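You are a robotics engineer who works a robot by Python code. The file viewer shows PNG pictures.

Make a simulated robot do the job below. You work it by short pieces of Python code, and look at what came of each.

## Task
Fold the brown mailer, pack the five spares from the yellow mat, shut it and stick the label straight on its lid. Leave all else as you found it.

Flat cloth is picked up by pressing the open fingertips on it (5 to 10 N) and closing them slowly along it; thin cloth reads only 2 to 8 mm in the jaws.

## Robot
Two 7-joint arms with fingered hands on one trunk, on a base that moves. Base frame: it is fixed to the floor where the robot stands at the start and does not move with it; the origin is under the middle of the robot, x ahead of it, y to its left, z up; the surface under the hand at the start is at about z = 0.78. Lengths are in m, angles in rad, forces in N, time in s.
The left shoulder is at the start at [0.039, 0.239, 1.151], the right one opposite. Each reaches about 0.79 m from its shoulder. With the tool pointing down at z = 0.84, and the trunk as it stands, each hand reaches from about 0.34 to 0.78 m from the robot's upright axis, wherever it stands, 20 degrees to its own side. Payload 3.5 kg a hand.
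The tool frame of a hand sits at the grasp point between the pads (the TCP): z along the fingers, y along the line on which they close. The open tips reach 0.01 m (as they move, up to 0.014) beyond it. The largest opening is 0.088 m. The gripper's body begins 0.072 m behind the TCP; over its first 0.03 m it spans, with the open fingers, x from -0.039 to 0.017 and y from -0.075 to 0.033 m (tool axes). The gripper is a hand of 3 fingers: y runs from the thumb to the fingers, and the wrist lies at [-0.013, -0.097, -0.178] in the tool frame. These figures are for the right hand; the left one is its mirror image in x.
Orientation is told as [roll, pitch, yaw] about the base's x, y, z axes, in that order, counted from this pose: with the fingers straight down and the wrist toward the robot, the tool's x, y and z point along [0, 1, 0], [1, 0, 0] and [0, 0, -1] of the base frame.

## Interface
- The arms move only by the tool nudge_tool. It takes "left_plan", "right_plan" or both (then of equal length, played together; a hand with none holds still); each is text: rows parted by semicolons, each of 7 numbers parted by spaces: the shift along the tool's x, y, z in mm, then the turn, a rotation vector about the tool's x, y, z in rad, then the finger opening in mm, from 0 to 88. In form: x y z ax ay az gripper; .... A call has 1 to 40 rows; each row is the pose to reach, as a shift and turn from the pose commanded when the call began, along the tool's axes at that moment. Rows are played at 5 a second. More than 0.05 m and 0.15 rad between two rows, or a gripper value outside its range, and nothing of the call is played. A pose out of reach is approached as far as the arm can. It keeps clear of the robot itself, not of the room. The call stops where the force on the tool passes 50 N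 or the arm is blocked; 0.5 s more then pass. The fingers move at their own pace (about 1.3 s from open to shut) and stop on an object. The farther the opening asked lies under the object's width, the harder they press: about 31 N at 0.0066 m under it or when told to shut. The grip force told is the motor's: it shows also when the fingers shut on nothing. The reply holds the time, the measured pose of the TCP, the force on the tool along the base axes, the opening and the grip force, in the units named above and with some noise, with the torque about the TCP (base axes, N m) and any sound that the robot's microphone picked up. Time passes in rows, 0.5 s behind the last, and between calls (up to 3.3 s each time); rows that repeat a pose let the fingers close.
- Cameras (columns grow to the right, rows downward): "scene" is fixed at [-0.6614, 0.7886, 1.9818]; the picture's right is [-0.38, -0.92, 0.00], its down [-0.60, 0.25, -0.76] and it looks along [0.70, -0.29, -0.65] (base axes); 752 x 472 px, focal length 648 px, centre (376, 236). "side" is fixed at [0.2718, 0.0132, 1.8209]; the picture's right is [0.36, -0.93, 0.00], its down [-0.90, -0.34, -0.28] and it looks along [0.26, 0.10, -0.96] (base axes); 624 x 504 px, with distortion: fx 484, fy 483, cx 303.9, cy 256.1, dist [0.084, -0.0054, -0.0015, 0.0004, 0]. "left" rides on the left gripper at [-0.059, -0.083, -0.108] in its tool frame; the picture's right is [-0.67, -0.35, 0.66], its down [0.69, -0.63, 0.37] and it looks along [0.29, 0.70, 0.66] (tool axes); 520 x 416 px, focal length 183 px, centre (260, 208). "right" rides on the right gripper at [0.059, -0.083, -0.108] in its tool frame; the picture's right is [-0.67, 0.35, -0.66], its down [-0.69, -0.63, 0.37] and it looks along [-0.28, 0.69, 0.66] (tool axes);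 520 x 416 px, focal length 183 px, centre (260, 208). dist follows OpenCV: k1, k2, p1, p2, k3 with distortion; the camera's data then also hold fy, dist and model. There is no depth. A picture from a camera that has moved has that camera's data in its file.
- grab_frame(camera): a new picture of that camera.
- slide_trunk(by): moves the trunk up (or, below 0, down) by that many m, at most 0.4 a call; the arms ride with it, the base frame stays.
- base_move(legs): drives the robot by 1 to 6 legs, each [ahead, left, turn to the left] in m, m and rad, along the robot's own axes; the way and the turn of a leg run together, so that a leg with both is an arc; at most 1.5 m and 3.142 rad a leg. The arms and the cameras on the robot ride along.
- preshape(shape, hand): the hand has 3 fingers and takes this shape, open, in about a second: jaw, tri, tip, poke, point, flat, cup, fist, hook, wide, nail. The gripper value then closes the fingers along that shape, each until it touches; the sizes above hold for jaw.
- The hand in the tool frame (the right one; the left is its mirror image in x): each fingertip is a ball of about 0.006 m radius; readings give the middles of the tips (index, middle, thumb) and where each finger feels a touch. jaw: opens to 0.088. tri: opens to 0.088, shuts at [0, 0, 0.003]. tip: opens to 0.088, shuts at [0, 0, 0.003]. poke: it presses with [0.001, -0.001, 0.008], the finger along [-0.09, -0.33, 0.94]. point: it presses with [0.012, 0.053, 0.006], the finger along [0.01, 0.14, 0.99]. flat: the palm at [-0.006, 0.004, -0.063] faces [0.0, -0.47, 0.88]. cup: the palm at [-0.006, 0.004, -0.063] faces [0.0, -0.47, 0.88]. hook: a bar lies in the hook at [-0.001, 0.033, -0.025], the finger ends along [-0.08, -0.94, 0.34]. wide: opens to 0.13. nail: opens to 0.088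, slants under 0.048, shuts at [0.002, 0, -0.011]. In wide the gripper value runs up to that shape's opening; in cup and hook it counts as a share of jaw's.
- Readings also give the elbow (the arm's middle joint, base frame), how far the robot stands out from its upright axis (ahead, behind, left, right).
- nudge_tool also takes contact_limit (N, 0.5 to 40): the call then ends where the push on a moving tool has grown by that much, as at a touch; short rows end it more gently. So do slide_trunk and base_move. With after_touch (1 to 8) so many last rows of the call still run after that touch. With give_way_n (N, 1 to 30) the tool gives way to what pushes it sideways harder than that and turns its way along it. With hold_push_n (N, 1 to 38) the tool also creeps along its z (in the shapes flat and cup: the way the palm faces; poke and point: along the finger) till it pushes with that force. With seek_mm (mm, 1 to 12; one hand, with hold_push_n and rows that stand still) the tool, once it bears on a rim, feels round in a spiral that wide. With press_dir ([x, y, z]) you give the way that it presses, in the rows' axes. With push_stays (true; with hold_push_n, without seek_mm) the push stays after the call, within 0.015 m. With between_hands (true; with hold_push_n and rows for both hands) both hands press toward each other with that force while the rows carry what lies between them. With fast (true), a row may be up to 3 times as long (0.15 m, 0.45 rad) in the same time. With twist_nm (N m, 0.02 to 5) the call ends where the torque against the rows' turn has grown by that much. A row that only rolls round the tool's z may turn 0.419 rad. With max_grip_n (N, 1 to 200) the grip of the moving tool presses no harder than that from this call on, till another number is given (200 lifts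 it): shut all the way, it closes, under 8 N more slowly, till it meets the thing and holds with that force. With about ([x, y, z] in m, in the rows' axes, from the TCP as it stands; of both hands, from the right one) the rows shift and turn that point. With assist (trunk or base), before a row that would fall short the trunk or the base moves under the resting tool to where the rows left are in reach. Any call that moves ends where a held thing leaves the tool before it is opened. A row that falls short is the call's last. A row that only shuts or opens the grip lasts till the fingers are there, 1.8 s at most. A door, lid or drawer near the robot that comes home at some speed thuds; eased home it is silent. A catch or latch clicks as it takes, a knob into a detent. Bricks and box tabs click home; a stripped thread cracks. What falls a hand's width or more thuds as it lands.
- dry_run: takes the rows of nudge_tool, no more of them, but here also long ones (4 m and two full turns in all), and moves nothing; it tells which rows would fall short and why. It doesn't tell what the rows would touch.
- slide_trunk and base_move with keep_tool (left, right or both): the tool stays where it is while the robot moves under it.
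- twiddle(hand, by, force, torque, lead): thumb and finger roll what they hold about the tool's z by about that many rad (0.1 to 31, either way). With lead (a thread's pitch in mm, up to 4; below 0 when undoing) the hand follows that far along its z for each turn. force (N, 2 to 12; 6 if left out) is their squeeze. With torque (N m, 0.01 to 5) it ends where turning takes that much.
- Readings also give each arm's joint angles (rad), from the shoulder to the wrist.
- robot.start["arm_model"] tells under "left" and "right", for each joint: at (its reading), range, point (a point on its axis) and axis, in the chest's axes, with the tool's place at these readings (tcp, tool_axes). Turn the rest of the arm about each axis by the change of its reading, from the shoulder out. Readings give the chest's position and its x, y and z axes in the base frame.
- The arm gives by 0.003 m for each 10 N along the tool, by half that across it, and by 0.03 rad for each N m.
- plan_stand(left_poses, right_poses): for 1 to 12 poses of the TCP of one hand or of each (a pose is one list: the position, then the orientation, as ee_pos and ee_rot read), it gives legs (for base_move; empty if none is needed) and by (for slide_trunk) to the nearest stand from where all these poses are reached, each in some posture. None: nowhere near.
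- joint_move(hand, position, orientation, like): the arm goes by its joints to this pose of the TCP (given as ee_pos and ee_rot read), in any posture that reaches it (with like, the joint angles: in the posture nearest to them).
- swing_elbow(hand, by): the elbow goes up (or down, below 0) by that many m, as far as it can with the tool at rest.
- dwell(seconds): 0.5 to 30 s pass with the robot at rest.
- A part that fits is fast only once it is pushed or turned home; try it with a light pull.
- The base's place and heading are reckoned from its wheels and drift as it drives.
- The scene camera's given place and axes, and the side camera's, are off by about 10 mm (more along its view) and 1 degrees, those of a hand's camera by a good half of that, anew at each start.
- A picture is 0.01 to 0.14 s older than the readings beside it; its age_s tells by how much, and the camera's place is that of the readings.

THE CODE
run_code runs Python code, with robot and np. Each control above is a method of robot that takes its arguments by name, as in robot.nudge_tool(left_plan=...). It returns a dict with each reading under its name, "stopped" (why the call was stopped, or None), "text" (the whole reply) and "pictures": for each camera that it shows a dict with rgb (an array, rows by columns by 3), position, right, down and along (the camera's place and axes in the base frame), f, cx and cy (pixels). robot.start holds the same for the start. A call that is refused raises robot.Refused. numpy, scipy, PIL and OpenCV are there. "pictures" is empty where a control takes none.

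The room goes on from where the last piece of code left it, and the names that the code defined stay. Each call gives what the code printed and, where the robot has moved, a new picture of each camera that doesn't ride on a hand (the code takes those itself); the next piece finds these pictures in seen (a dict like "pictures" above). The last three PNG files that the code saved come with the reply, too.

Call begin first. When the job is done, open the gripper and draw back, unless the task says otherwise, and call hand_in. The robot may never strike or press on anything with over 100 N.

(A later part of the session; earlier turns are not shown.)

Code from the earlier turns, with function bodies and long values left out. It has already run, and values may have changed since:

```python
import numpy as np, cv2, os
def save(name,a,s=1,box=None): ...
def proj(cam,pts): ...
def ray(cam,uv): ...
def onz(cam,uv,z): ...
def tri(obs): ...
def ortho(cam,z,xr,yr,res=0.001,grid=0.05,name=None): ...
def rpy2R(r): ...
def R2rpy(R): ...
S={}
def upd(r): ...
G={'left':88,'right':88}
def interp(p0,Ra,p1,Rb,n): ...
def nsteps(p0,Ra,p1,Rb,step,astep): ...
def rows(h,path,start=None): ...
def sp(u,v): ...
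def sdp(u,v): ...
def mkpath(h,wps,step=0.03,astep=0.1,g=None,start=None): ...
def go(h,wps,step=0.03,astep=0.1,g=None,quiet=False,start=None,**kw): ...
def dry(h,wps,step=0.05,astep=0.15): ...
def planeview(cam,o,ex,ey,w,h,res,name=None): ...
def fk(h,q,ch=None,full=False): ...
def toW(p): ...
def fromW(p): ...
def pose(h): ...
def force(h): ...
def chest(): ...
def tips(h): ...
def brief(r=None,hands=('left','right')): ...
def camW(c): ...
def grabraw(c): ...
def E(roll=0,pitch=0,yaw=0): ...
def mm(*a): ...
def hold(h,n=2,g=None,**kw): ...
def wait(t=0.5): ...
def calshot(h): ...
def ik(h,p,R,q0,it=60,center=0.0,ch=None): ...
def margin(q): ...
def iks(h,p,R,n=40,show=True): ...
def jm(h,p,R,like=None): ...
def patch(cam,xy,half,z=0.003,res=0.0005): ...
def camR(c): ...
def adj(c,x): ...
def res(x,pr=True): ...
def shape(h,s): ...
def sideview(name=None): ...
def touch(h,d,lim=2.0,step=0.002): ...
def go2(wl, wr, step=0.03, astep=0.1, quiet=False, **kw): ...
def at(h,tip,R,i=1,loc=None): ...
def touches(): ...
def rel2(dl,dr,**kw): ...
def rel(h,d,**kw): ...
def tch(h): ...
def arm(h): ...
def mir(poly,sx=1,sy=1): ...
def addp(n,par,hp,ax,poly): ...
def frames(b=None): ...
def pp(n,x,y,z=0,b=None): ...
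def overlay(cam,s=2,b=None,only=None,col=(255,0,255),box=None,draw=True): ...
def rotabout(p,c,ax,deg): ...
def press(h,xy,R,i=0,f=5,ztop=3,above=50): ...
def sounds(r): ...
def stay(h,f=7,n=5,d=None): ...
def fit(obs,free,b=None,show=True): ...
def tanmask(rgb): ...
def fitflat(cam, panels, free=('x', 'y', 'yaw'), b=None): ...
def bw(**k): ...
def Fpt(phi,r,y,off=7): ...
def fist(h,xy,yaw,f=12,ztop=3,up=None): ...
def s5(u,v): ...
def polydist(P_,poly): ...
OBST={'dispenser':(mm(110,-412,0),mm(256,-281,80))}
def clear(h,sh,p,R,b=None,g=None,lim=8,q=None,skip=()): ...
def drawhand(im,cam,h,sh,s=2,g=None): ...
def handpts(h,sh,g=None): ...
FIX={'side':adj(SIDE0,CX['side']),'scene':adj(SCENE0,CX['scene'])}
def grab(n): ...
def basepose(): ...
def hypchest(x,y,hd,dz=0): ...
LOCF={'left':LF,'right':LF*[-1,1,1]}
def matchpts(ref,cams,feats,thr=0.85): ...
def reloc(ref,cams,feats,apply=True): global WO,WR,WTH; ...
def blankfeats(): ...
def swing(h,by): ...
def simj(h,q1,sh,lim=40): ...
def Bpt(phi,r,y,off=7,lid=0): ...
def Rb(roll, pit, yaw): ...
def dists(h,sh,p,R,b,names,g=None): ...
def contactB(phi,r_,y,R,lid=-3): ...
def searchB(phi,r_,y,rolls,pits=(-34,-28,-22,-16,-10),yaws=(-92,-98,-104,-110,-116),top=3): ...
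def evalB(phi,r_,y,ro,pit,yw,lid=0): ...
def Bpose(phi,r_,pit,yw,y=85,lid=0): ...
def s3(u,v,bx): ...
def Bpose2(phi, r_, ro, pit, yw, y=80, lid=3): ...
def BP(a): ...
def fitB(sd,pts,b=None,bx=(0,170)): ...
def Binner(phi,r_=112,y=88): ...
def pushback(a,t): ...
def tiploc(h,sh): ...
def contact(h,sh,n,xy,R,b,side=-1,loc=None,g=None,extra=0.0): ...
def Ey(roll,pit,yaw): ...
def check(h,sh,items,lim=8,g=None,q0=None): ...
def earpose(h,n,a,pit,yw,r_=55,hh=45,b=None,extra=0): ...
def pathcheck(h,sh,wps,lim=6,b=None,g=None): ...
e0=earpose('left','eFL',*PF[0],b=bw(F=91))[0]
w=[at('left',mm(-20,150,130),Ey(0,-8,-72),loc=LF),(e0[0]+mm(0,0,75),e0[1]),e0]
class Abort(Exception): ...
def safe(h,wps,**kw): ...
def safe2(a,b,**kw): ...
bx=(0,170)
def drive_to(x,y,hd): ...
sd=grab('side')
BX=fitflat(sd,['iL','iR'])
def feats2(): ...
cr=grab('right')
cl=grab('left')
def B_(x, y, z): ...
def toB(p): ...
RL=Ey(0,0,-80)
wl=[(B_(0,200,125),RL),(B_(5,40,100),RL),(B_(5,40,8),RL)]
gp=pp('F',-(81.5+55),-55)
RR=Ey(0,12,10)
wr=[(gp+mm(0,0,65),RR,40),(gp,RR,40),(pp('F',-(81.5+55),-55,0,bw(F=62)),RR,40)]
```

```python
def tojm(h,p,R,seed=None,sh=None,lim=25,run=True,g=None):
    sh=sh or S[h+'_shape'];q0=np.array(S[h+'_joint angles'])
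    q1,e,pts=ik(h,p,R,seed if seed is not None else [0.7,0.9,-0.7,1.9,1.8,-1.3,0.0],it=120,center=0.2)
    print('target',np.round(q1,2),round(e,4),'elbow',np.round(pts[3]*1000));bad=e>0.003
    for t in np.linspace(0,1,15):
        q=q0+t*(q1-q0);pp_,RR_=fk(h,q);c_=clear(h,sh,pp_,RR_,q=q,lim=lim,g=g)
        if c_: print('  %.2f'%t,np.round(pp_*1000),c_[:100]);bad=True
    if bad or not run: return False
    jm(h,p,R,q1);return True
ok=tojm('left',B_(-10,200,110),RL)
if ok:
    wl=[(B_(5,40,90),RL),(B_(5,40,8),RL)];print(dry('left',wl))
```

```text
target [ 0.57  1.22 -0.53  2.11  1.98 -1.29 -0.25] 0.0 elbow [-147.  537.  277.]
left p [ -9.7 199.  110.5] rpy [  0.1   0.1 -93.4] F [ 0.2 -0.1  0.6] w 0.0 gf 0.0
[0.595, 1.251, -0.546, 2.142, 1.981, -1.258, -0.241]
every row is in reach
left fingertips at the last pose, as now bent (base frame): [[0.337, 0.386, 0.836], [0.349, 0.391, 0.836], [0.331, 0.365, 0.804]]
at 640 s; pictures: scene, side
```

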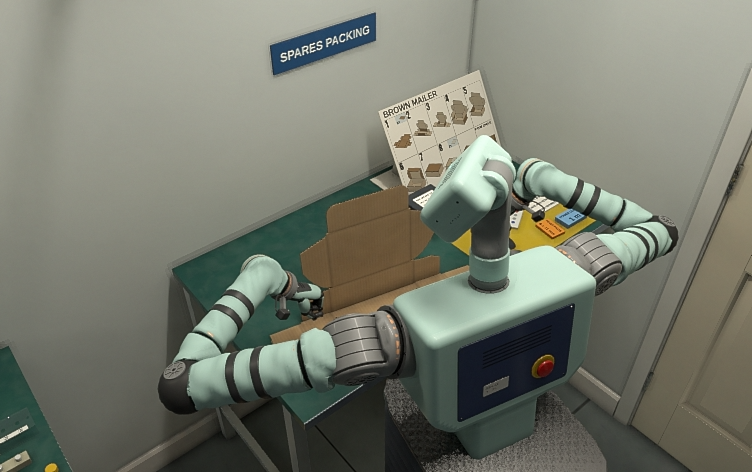

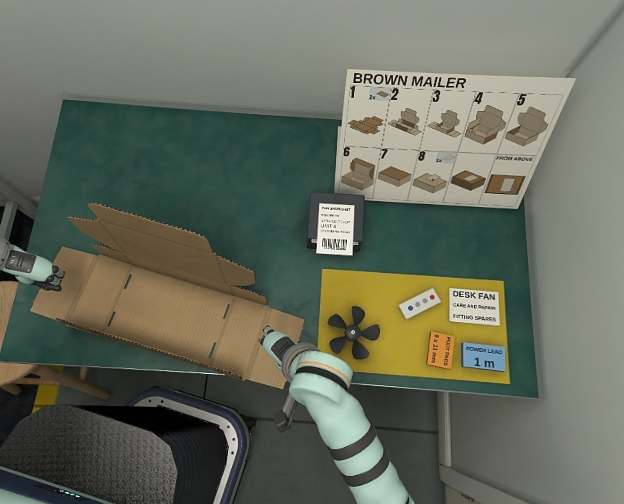

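```python
def fistdown(h,x,y,yaw,f=14,pit=0,via=None):
    R=Ey(0,pit,yaw)
    safe(h,(via or [])+[(B_(x,y,8),R)],step=0.015,quiet=True);wait(0.5)
    touch(h,mm(0,0,-22),3,0.001);stay(h,f,n=8,d=(0,0,-1));print(h,'holds',np.round(force(h),1),toB(pose(h)[0]))
fistdown('left',5,30,-80,via=[(B_(5,35,90),RL)])
safe('right',wr[:2],step=0.015);wait(0.5);touches()
def pullF(a,t):
    go('right',[(pp('F',-(81.5+55),-55,0,bw(F=a))-RR[:,1]*0.0215,RR)],step=0.004,quiet=True);wait(t);print(np.round(force('right'),1),tch('right'));s1=grab('side')
    go('right',[(pp('F',-(81.5+55),-55,0,bw(F=84)),RR)],step=0.003,quiet=True);wait(1);touches();return s1,grab('side')
sd1,sd=pullF(68,2)
bx=(20,260,320,400)
save('a.png',np.vstack([overlay(sd1,4,bw(F=68),box=bx,only=['base','F','eFL','eFR']),overlay(sd,4,bw(F=84),box=bx,only=['base','F','eFL','eFR'])]))
save('b.png',overlay(grab('left'),2,bw(F=84)))
```

```text
left holds [ 0.8  3.8 16.1] [ 5.2 30.5 -8. ]
right p [-132.5  -34.1   56.9] rpy [ 0.1 12.1 -3.3] F [ 0.2 -0.6 -0.1] w 0.0403 gf 0.1
['left_touch: [-, -, [-0.0126, 0.014, -0.0105]]']
[ 1.7  0.4 -0.1] [[0.0048, 0.0218, 0.0063], None, None]
['left_touch: [-, -, [-0.0135, 0.0128, -0.0093]]']
at 665 s; pictures: scene, side, a.png, b.png
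```

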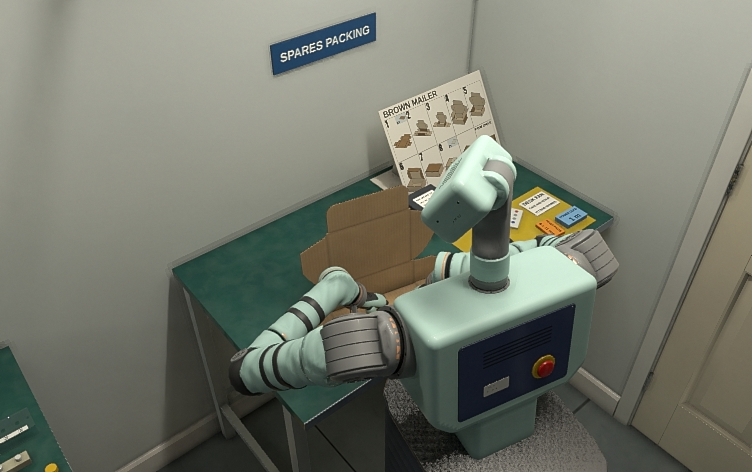

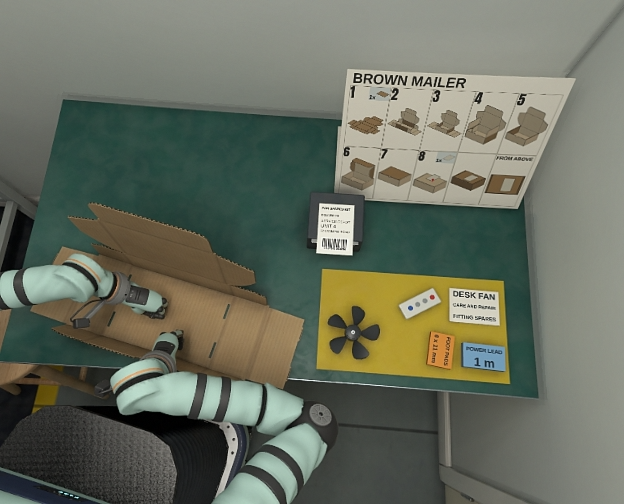

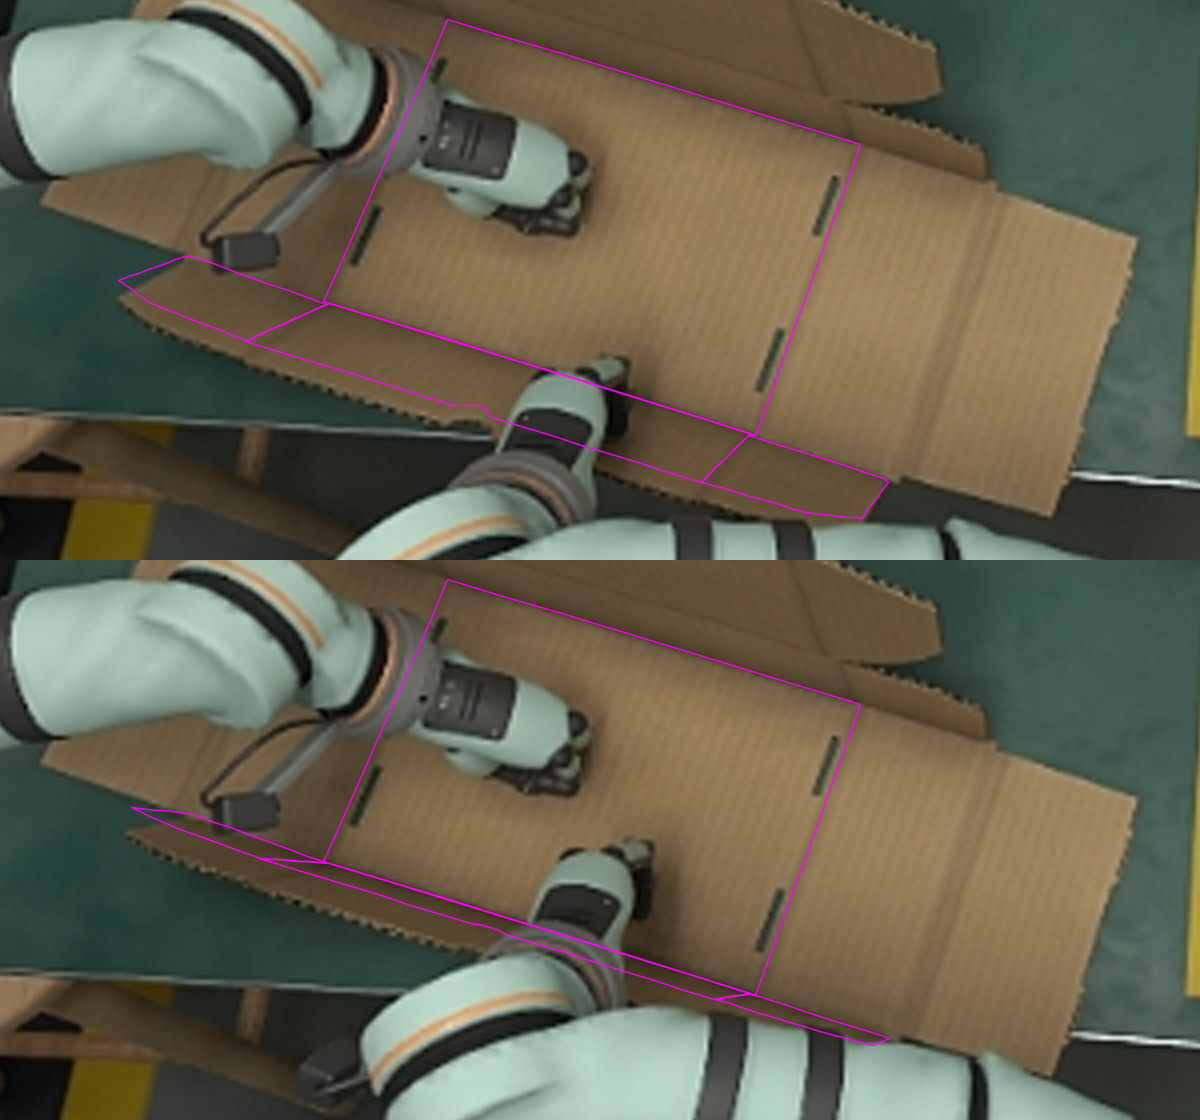

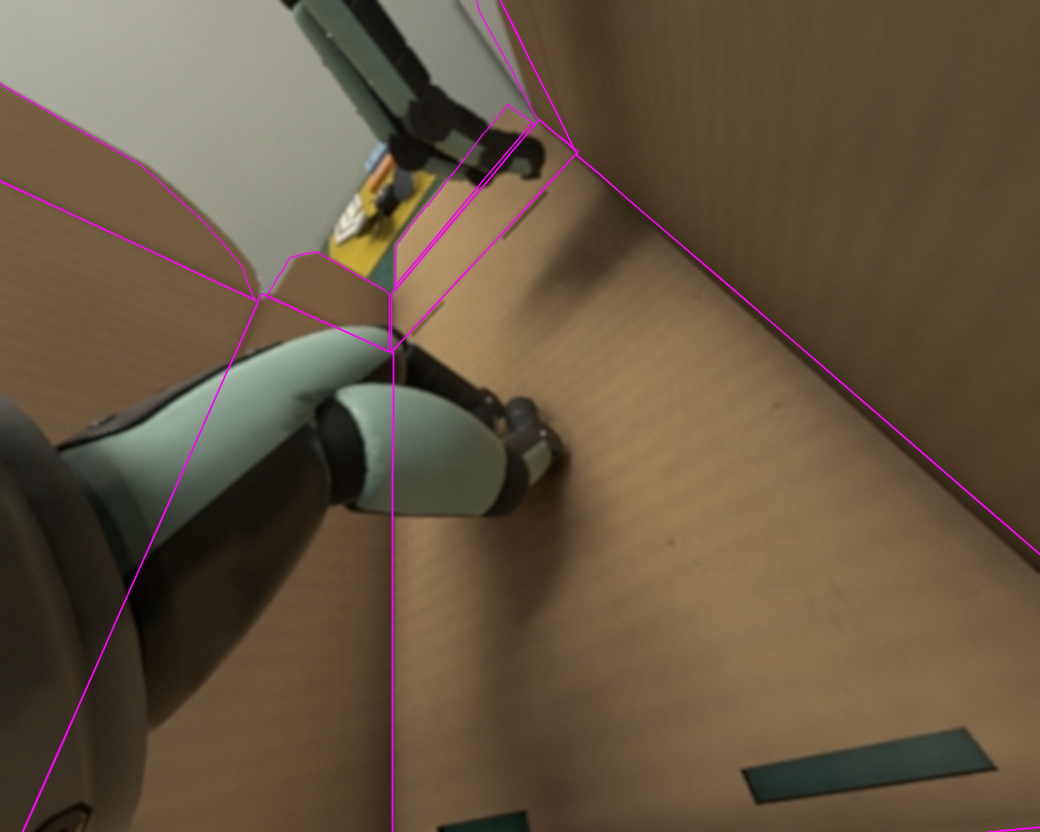

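```python
BX['F']=75
safe('right',[(pose('right')[0]+mm(0,0,62),None),(B_(-70,-260,120),Ey(0,0,60))],step=0.015);arm('right')
shape('right','flat')
PFR=[(-22,-14,66),(0,-14,66),(20,-14,68),(45,-13,73),(70,-12,80),(95,-10,88),(120,-10,96)]
def EP(h,n,a,**k): return earpose(h,n,*a,r_=52,hh=40,b=bw(**k))
check('right','flat',[(a,*EP('right','eFR',a,F=75 if a[0]<10 else 90)) for a in PFR])
e0=EP('right','eFR',PFR[0],F=75)[0]
w=[(e0[0]-e0[1][:,1]*0.07+mm(0,0,15),e0[1]),e0]
print(pathcheck('right','flat',w),dry('right',w+[EP('right','eFR',a,F=90)[0] for a in PFR[1:]]))
```

```text
>> right hand out of reach, approached as far as the arm can: row 8 (row 8: joint 4 at its end (1 is at the shoulder); short by 0.012 m and 0.052 rad)
right p [-147.5  -63.3  119.3] rpy [ 0.7 10.2  4.6] F [0.4 0.5 0.7] w 0.0398 gf 0.1
Traceback (most recent call last):
  File "code76", line 3, in <module>
    safe('right',[(pose('right')[0]+mm(0,0,62),None),(B_(-70,-260,120),Ey(0,0,60))],step=0.015);arm('right')
    ~~~~^^^^^^^^^^^^^^^^^^^^^^^^^^^^^^^^^^^^^^^^^^^^^^^^^^^^^^^^^^^^^^^^^^^^^^^^^^^^^^^^^^^^^^^
  File "code69", line 5, in safe
    if r['stopped'] or 'out of reach' in r['text']: raise Abort(r['stopped'] or 'out of reach')
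                                                    ^^^^^^^^^^^^^^^^^^^^^^^^^^^^^^^^^^^^^^^^^^^
Abort: out of reach
at 667 s; pictures: scene, side
```

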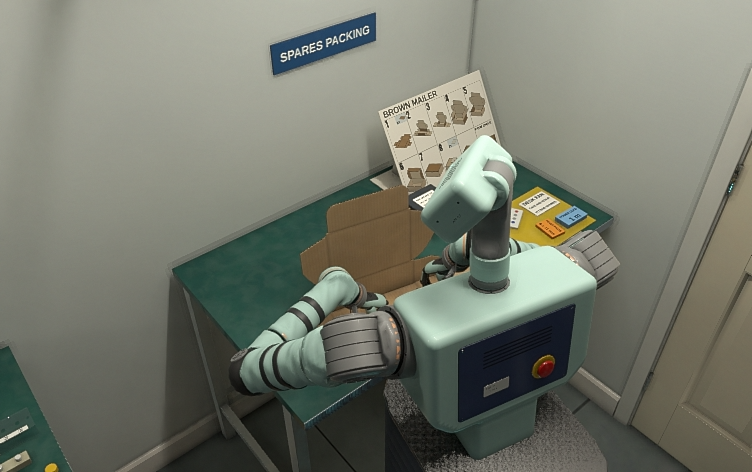

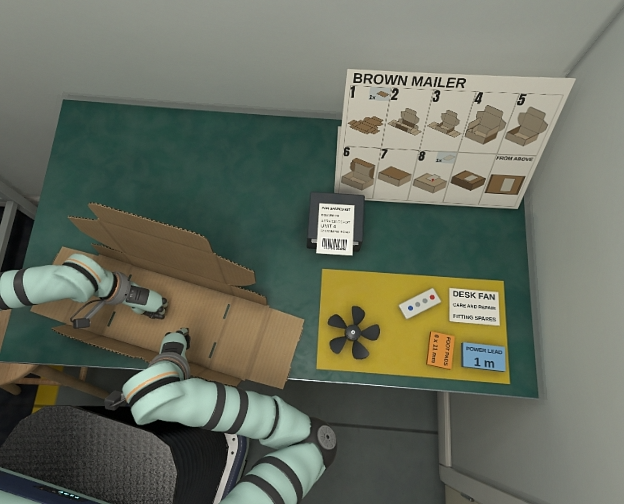

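```python
w=[(B_(-45,-100,115),Ey(0,5,45)),(B_(-20,-170,100),Ey(0,0,70)),(B_(-30,-280,85),Ey(0,-5,78))]
print(pathcheck('right','jaw',w,g=40),dry('right',w))
safe('right',w,step=0.015);arm('right')
shape('right','flat')
PFR=[(-22,-14,66),(0,-14,66),(20,-14,68),(45,-13,73),(70,-12,80),(95,-10,88),(120,-10,96)]
def EP(h,n,a,**k): return earpose(h,n,*a,r_=52,hh=40,b=bw(**k))
check('right','flat',[(a,*EP('right','eFR',a,F=75 if a[0]<10 else 90)) for a in PFR])
e0=EP('right','eFR',PFR[0],F=75)[0]
w=[(e0[0]-e0[1][:,1]*0.07+mm(0,0,15),e0[1]),e0]
print(pathcheck('right','flat',w),dry('right',w+[EP('right','eFR',a,F=90)[0] for a in PFR[1:]]))
```

```text
0 every row is in reach
right fingertips at the last pose, as now bent (base frame): [[0.328, 0.089, 0.862], [0.342, 0.086, 0.863], [0.325, 0.036, 0.86]]
right p [-138.2 -263.    84.6] rpy [-0.2 -5.  64.4] F [ 0.4 -0.3 -1. ] w 0.0398 gf 0.1
right q [0.183, 0.724, 0.145, 2.054, 2.101, -1.991, -0.239] elbow [-441. -364.  138.] wrist [-178. -371.  253.]
(-22, -14, 66) [-0.45  0.57  0.07  2.31  1.71 -1.38 -0.69] 0.0 middle1~eFR:0 middle0~eFR:1 middle2~eFR:3
(0, -14, 66) [-0.38  0.74  0.02  2.27  1.73 -1.23 -0.67] 0.0 middle2~eFR:0 middle1~eFR:1 middle0~eFR:5
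(20, -14, 68) [-0.25  0.86 -0.07  2.2   1.77 -1.15 -0.66] 0.0 middle2~eFR:0 middle1~eFR:7
(45, -13, 73) [-0.08  0.93 -0.17  2.12  1.84 -1.17 -0.67] 0.0 middle2~eFR:0
(70, -12, 80) [ 0.09  0.94 -0.27  2.03  1.91 -1.26 -0.68] 0.0 middle2~eFR:0
(95, -10, 88) [ 0.27  0.93 -0.39  1.96  1.97 -1.35 -0.68] 0.0 middle2~eFR:0 index2~eFR:7
(120, -10, 96) [ 0.39  0.89 -0.48  1.89  2.03 -1.44 -0.72] 0.0 middle2~eFR:0 index2~eFR:1
0 every row is in reach
right fingertips at the last pose, as now bent (base frame): [[0.297, 0.23, 0.821], [0.313, 0.241, 0.819], [0.273, 0.186, 0.834]]
at 673 s; pictures: scene, side
```

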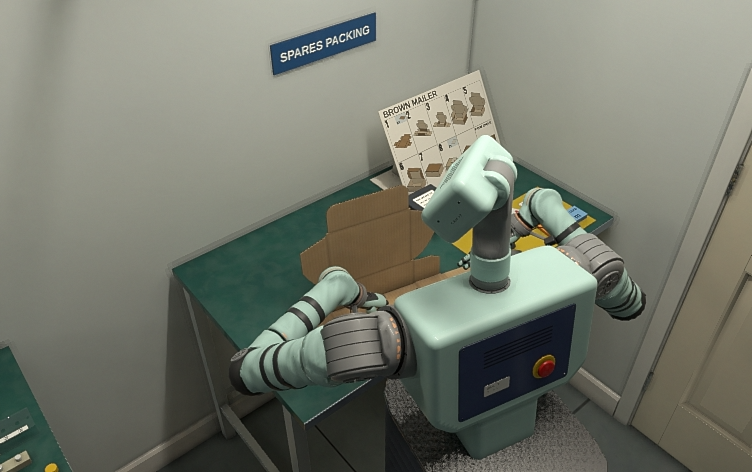

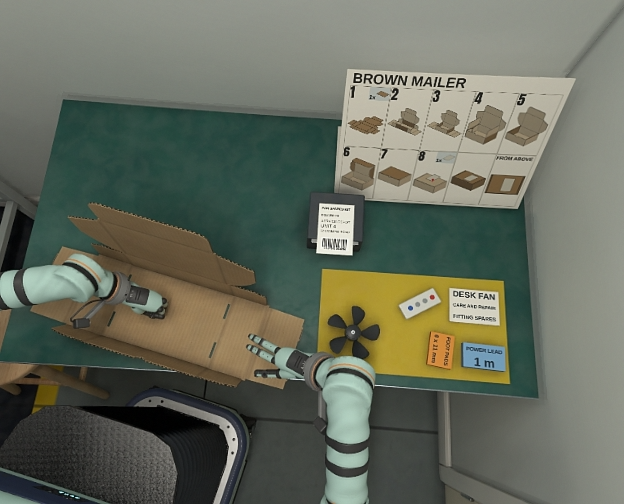

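```python
safe('right',w,step=0.01);wait(0.5);touches();print(toB(tips('right')));arm('right')
cr=grab('right');save('a.png',overlay(cr));save('b.png',overlay(grab('side'),5,box=(170,300,330,430)))
```

```text
right p [-261.2 -186.3   -5.6] rpy [  0.2 -13.9  52.6] F [ 0.2 -0.4  0.4] w 0.0 gf 0.2
['left_touch: [-, -, [-0.0134, 0.0138, -0.0094]]']
[[-143.7 -162.6   35.7]
 [-124.2 -162.7   31. ]
 [-181.2 -186.5   43.5]]
right q [-0.401, 0.222, 0.257, 2.309, 1.796, -1.847, -0.616] elbow [-595. -192.   99.] wrist [-335. -306.  144.]
at 680 s; pictures: scene, side, a.png, b.png
```

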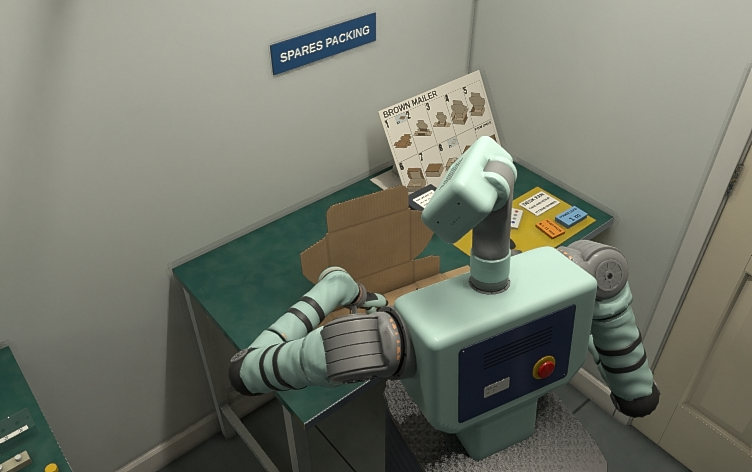

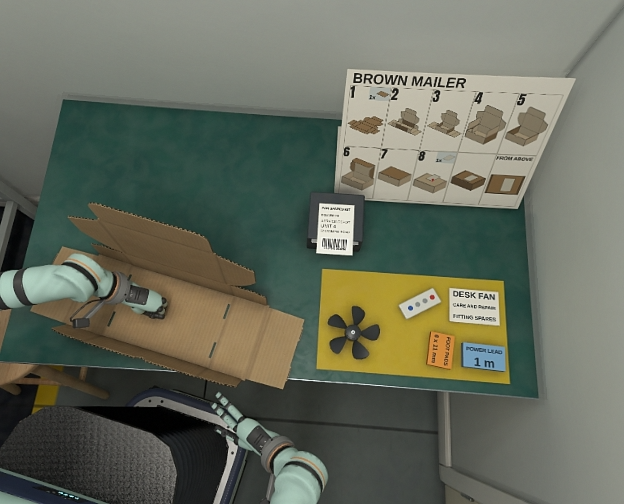

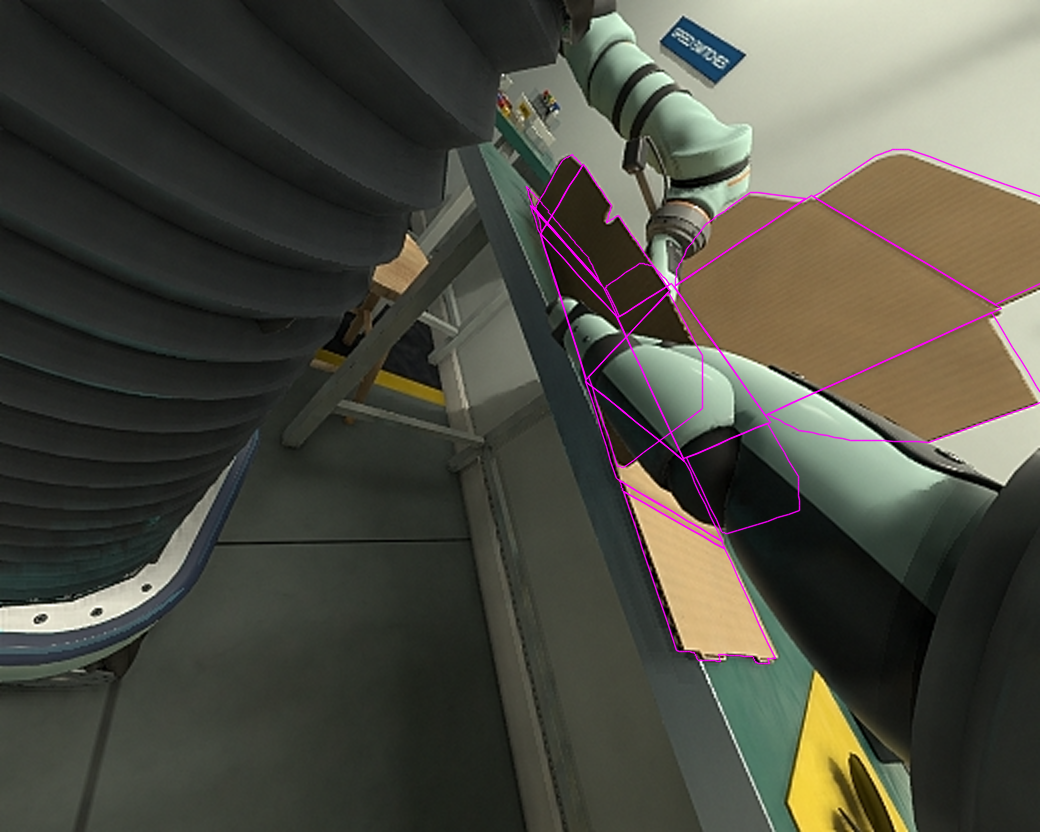

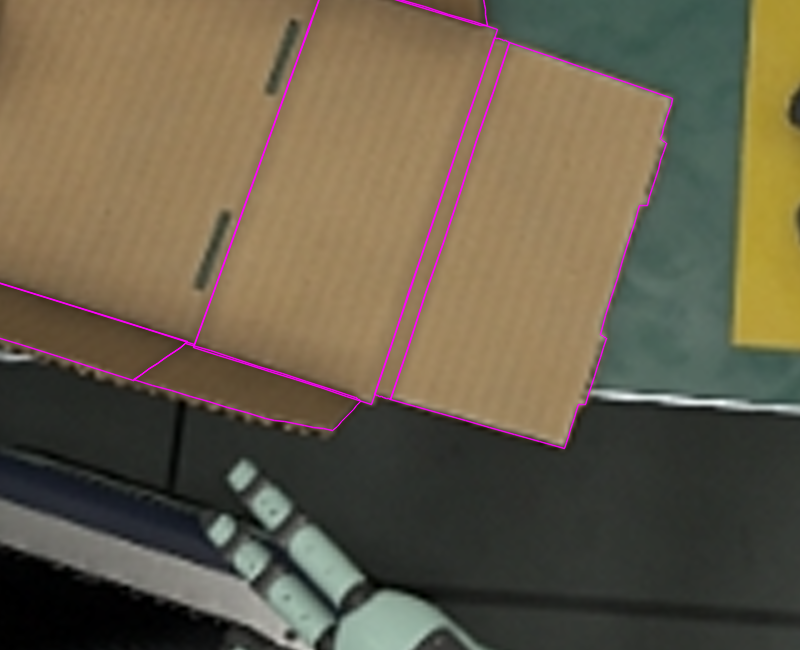

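```python
def pushseq(h,items,fmax=6,step=0.004):
    o='left' if h=='right' else 'right'
    for tag,w_ in items:
        safe(h,[w_],step=step,astep=0.02,quiet=True)
        print(tag,np.round(force(h),1),np.round(force(o),1),tch(h))
        if np.linalg.norm(force(h))>fmax:
            wait(0.6)
            if np.linalg.norm(force(h))>fmax: raise Abort('force %s'%force(h))
pushseq('right',[(a,EP('right','eFR',a,F=F_)[0]) for a,F_ in zip(PFR[1:5],(78,85,89,90))])
cl=grab('left');sd=grab('side');b=bw(F=90,eFR=70)
save('a.png',overlay(cl,2,b));save('b.png',overlay(sd,5,b,box=(130,270,330,430)))
```

```text
(0, -14, 66) [-0.6  0.5  0.3] [-0.6 -0.  14.5] None
(20, -14, 68) [-1.8 -0.1  0.1] [-0.2  1.5 15.3] [None, [-0.012, 0.0953, -0.0147], None]
(45, -13, 73) [-0.7 -0.9 -0.1] [ 0.6 -0.3 15.1] [None, [-0.0131, 0.0972, -0.0164], None]
(70, -12, 80) [-0.6 -1.1  0.4] [ 1.2 -1.4 13.3] [None, [-0.0129, 0.0938, -0.0153], None]
at 689 s; pictures: scene, side, a.png, b.png
```

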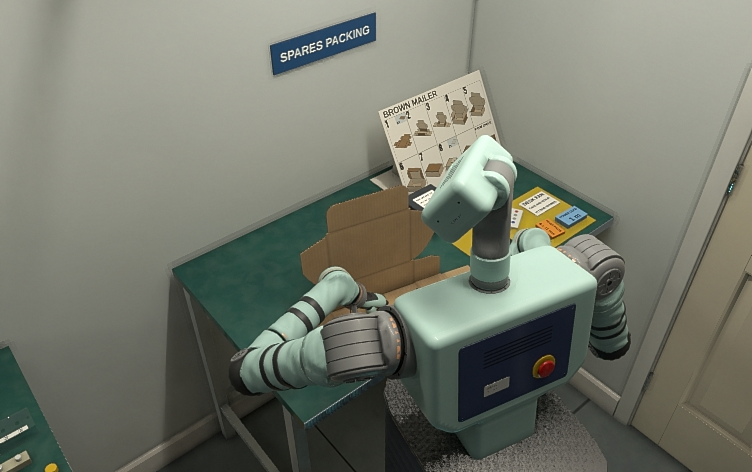

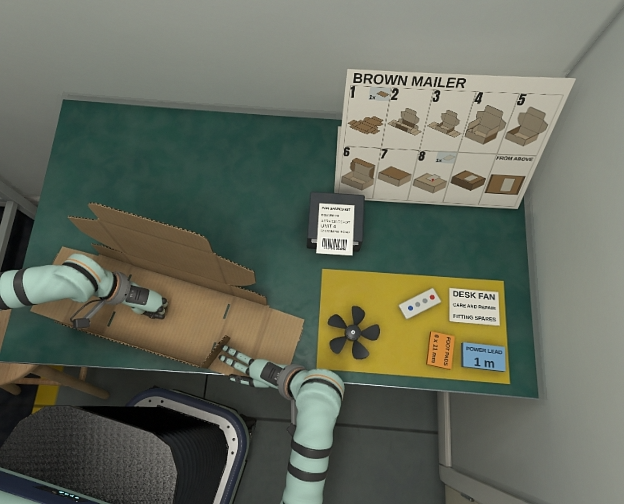

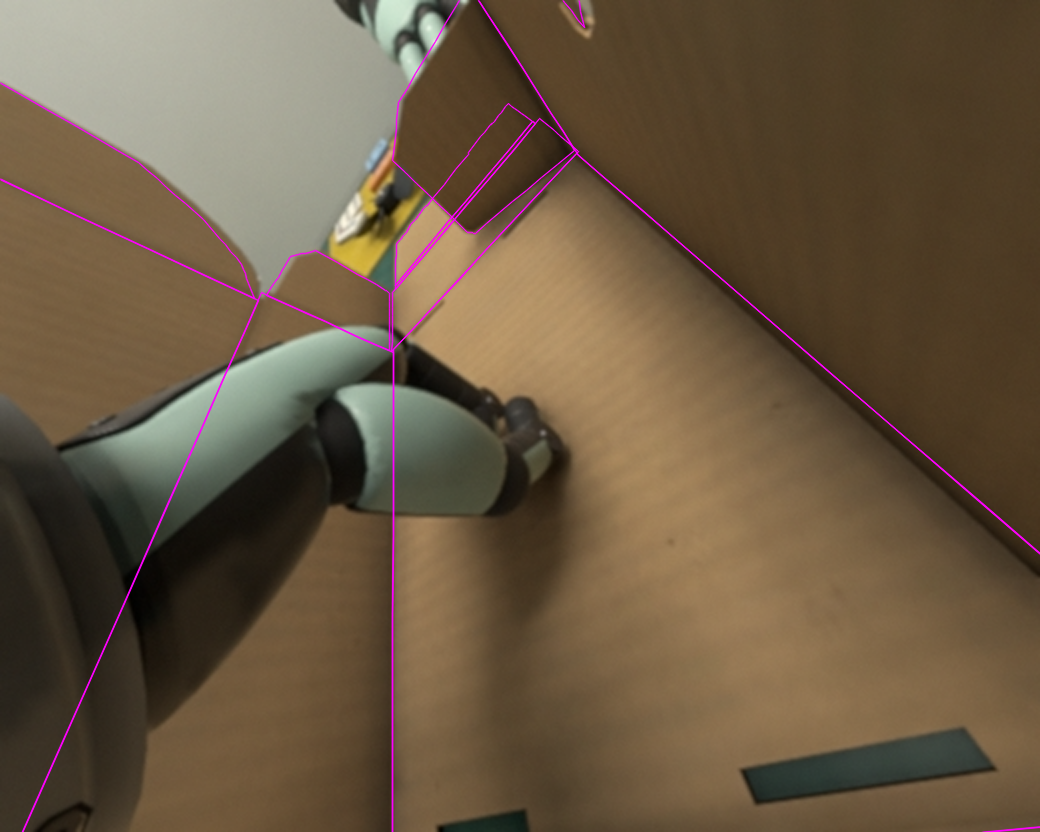

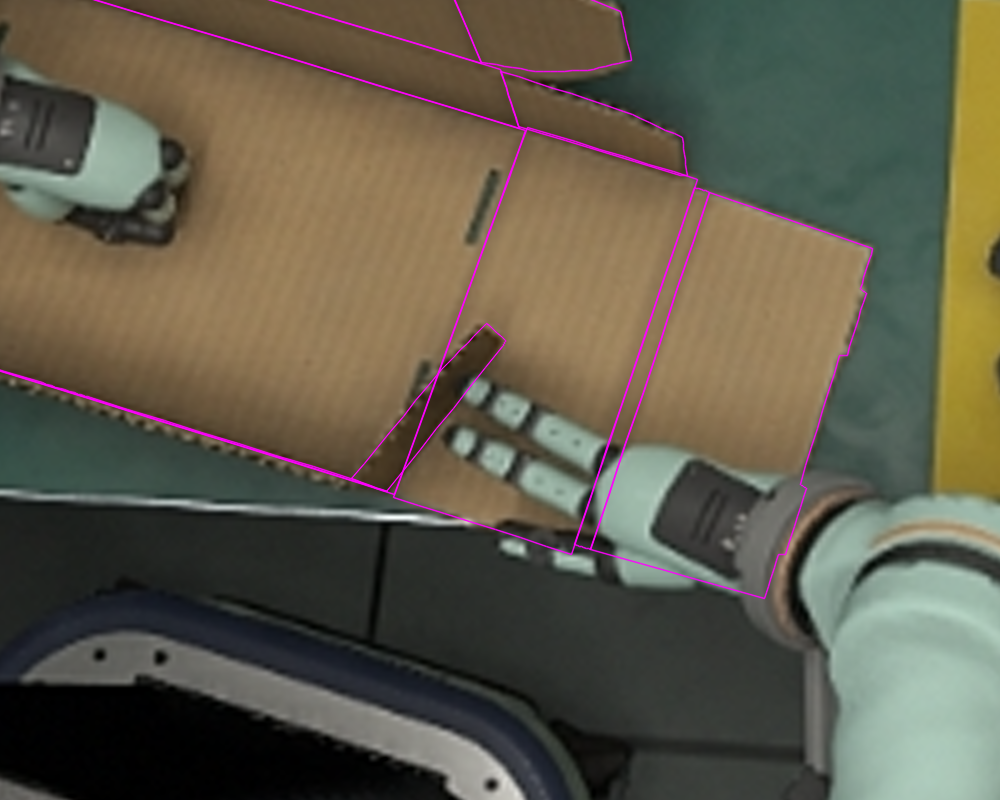

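```python
pushseq('right',[(a,EP('right','eFR',a,F=87)[0]) for a in PFR[5:]])
wait(2.5);sd1=grab('side');cl1=grab('left')
safe('right',[EP('right','eFR',a,F=87)[0] for a in [(95,-10,88),(65,-12,80)]],step=0.003,astep=0.02,quiet=True);wait(1);touches()
sd=grab('side');cl=grab('left');bx=(130,300,330,400)
save('a.png',np.vstack([overlay(sd1,5,bw(F=87,eFR=120),box=bx),overlay(sd,5,bw(F=87,eFR=90),box=bx)]));save('b.png',overlay(cl,2,bw(F=87,eFR=90)))
```

```text
(95, -10, 88) [ 1.  -0.5 -0.5] [ 1.2 -0.5 14.2] [None, [-0.0046, 0.0973, -0.0164], None]
(120, -10, 96) [-0.7 -0.4  0.2] [ 1.   0.1 14.7] [None, [-0.0064, 0.0974, -0.0166], None]
['left_touch: [-, -, [-0.0136, 0.0139, -0.01]]']
at 700 s; pictures: scene, side, a.png, b.png
```

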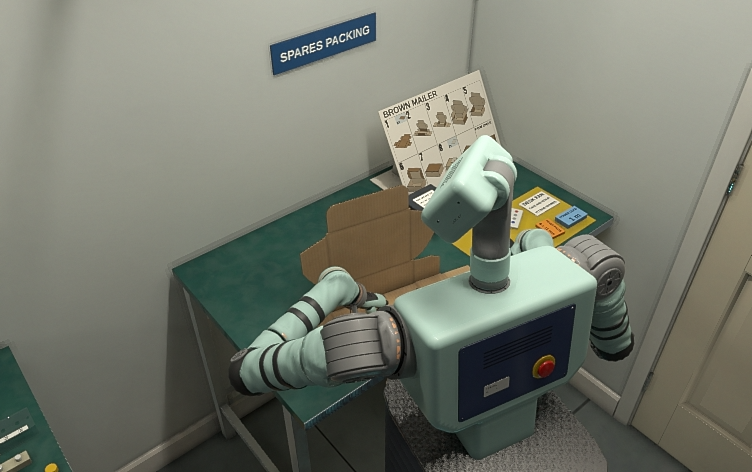

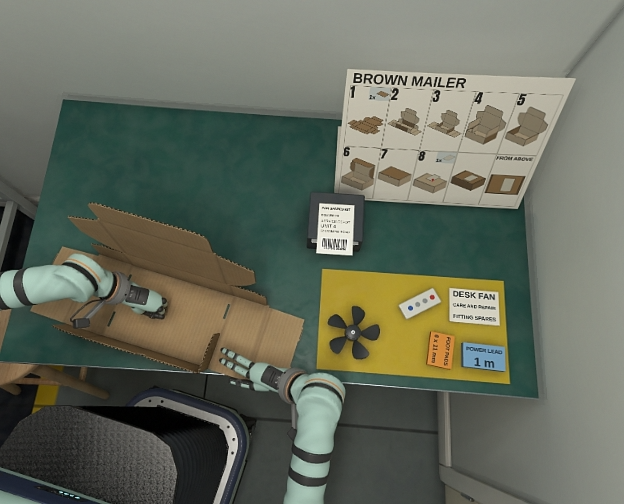

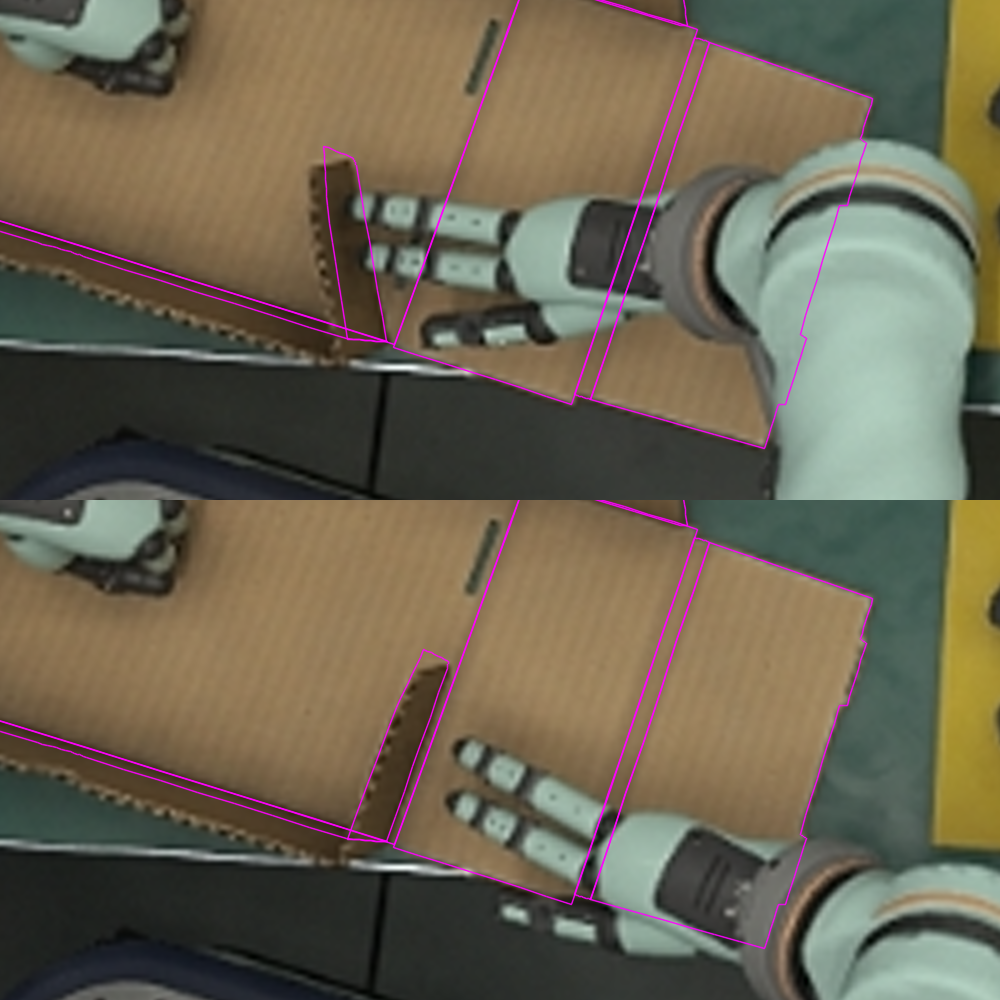

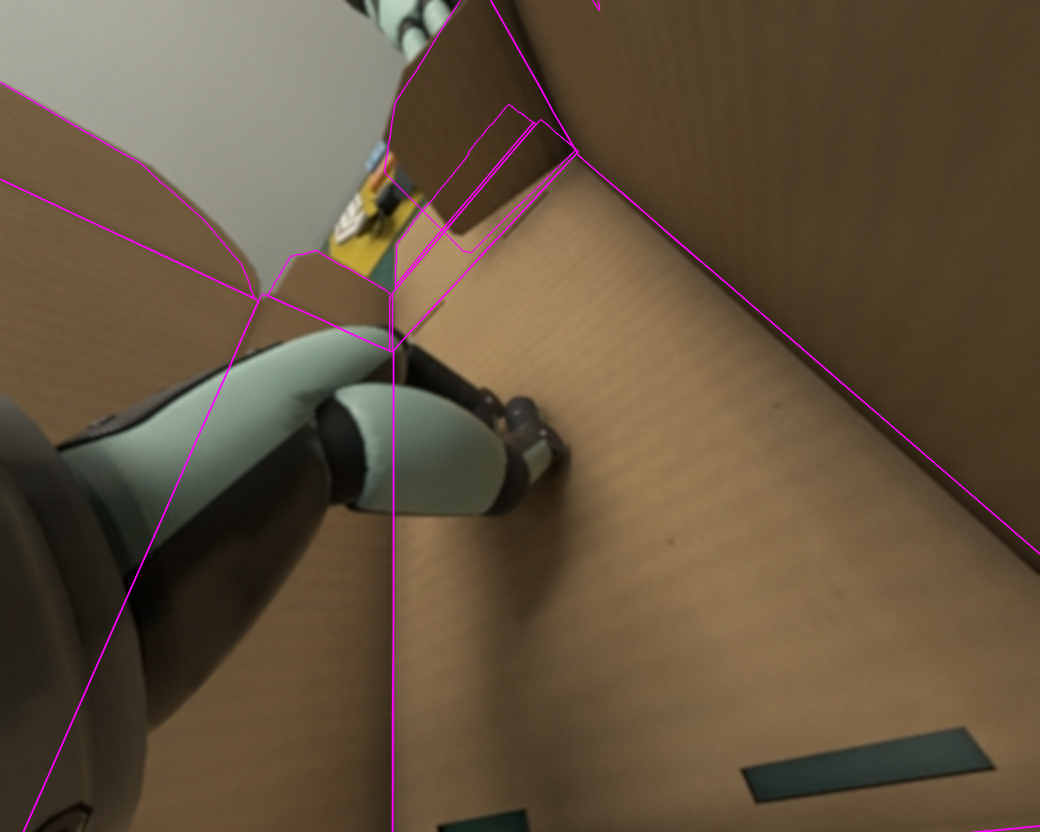

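```python
BX.update(F=78,eFR=89)
OBST['fan']=(mm(-115,-455,0),mm(0,-335,40))
PBR=[(-14,-16,108),(0,-16,108),(20,-15,106),(45,-14,102),(70,-12,96),(95,-10,90),(120,-10,82)]
check('right','flat',[(a,*EP('right','eBR',a,B=84 if a[0]<10 else 90)) for a in PBR],q0=[0.5,0.9,0,1.0,2.4,-2.1,-1])
e0=EP('right','eBR',PBR[0],B=84)[0]
w=[at('right',B_(-40,-230,55),Ey(0,-14,88),loc=LOCF['right']),at('right',B_(60,-235,55),Ey(0,-16,100),loc=LOCF['right']),(e0[0]-e0[1][:,1]*0.05+mm(0,0,15),e0[1]),e0]
print(pathcheck('right','flat',w),dry('right',w+[EP('right','eBR',a,B=90)[0] for a in PBR[1:]]))
```

```text
(-14, -16, 108) [ 1.08  0.41  0.11  0.36  1.92 -2.29 -1.23] 0.0 index1~eBR:0 index2~eBR:0 index0~eBR:6
(0, -16, 108) [ 0.93  0.5  -0.13  0.64  2.21 -2.27 -1.08] 0.0 index2~eBR:0 index1~eBR:1
(20, -15, 106) [ 0.76  0.63 -0.29  1.    2.34 -2.1  -1.  ] 0.0 index2~eBR:0 index1~eBR:5
(45, -14, 102) [ 0.61  0.71 -0.32  1.3   2.3  -1.92 -0.92] 0.0 index2~eBR:0 middle2~eBR:2 index1~eBR:8
(70, -12, 96) [ 0.49  0.76 -0.32  1.54  2.18 -1.72 -0.82] 0.0 middle2~eBR:0 index2~eBR:5
(95, -10, 90) [ 0.43  0.79 -0.36  1.71  2.03 -1.56 -0.7 ] 0.0 middle2~eBR:0
(120, -10, 82) [ 0.39  0.79 -0.39  1.83  1.86 -1.38 -0.56] 0.0 middle2~eBR:0
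0 right hand would fall short: row 7 (row 7: the arm is stretched; short by 0.023 m and 0.035 rad; another posture of the arm reaches the last pose; with assist the robot looks for a place from which the rows are in reach)
right fingertips at the last pose, as now bent (base frame): [[0.36, 0.241, 0.826], [0.379, 0.247, 0.822], [0.333, 0.205, 0.838]]
at 700 s; pictures: scene, side
```

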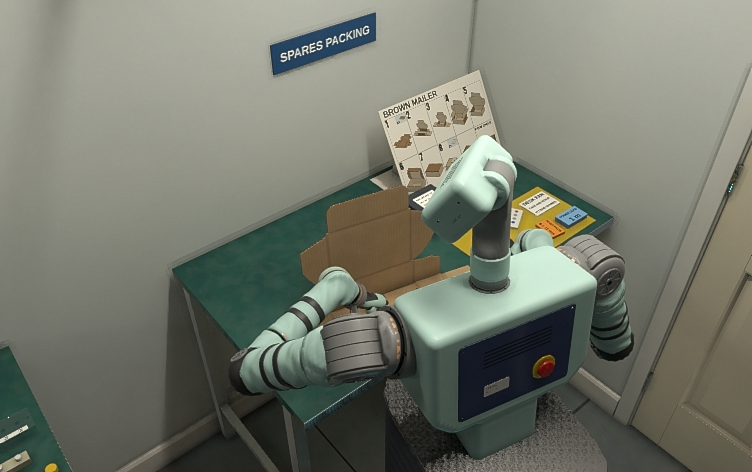

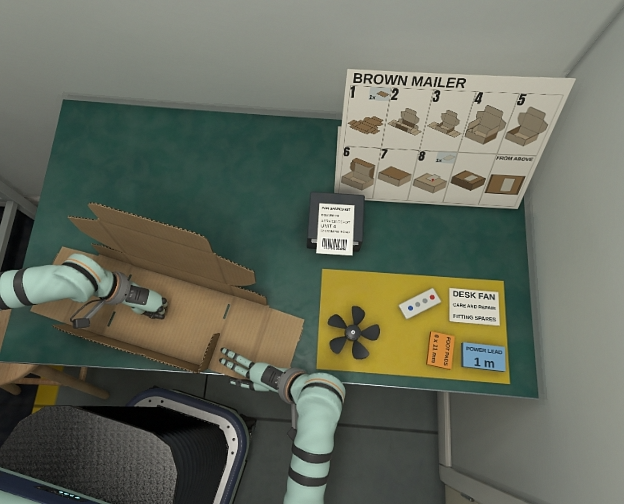

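```python
def trunk(by,keep='both'):
    kw={'keep_tool':keep} if keep else {}
    r=upd(robot.slide_trunk(by=by,**kw));sounds(r);print(r['stopped'],np.round(chest()[0]*1000),S['trunk travel left (down, up)'],'chest pitch',np.degrees(np.arcsin(-chest()[1][2,0])).round(1));brief()
rel('left',mm(0,0,15),quiet=True)
safe('right',w[:1],step=0.01,quiet=True)
trunk(-0.08);arm('left');arm('right')
fistdown('left',5,30,-80)
print(pathcheck('right','flat',w[1:]),dry('right',w[1:]+[EP('right','eBR',a,B=90)[0] for a in PBR[1:]]))
```

```text
None [-388.   78.  280.] [-0.144, 0.311] chest pitch 14.7
left p [-33.7  30.4   2.2] rpy [  0.1   0.  -93.3] F [ 0.1 -0.2 -0.8] w 0.0 gf 0.1
right p [-167.6 -289.    19. ] rpy [ -0.2 -13.9  74.6] F [0.  0.5 0.1] w 0.0 gf 0.0
left q [0.969, 0.81, -0.84, 2.166, 1.536, -1.389, 0.335] elbow [-42. 405. 125.] wrist [-17. 125. 183.]
right q [0.082, 0.86, 0.335, 2.063, 2.48, -2.002, -0.469] elbow [-464. -393.   78.] wrist [-194. -426.  170.]
left holds [ 0.8  3.9 14.3] [ 4.3 30.8 -9. ]
0 every row is in reach
right fingertips at the last pose, as now bent (base frame): [[0.36, 0.239, 0.826], [0.379, 0.245, 0.823], [0.333, 0.203, 0.838]]
at 712 s; pictures: scene, side
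```

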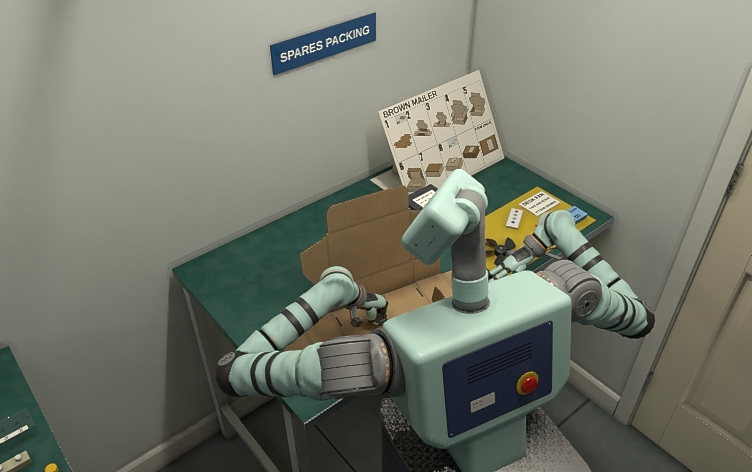

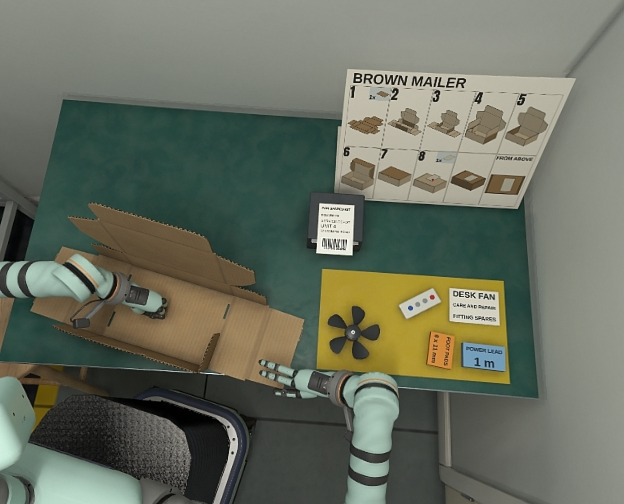

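```python
OBST['items']=(mm(-125,-725,0),mm(60,-490,45))
def now(h,lim=15,b=None): 
    q=S[h+'_joint angles'];J=fk(h,q,full=True)[2]
    print(h,'elbow',np.round(J[3]*1000),clear(h,S[h+'_shape'],*pose(h),b,q=q,lim=lim,g=G[h] if S[h+'_shape']=='jaw' else None))
for a in w[1:]:
    safe('right',[a],step=0.01,quiet=True);now('right',25)
wait(0.5);print(toB(tips('right')));touches()
save('a.png',overlay(grab('right')));save('b.png',overlay(grab('side'),5,box=(170,240,370,400)))
```

```text
right elbow [-330. -412.  106.] 
right elbow [-215. -370.  137.] thumb0~fan:21 thumb1~fan:21
right elbow [-228. -360.  110.] index2~eBR:14 index1~eBR:15 thumb2~eBR:17 index0~eBR:19
[[ 104.4 -175.1   40. ]
 [ 120.8 -161.8   38. ]
 [  94.4 -218.3   47.5]]
['left_touch: [-, -, [-0.0129, 0.0143, -0.0094]]']
at 720 s; pictures: scene, side, a.png, b.png
```

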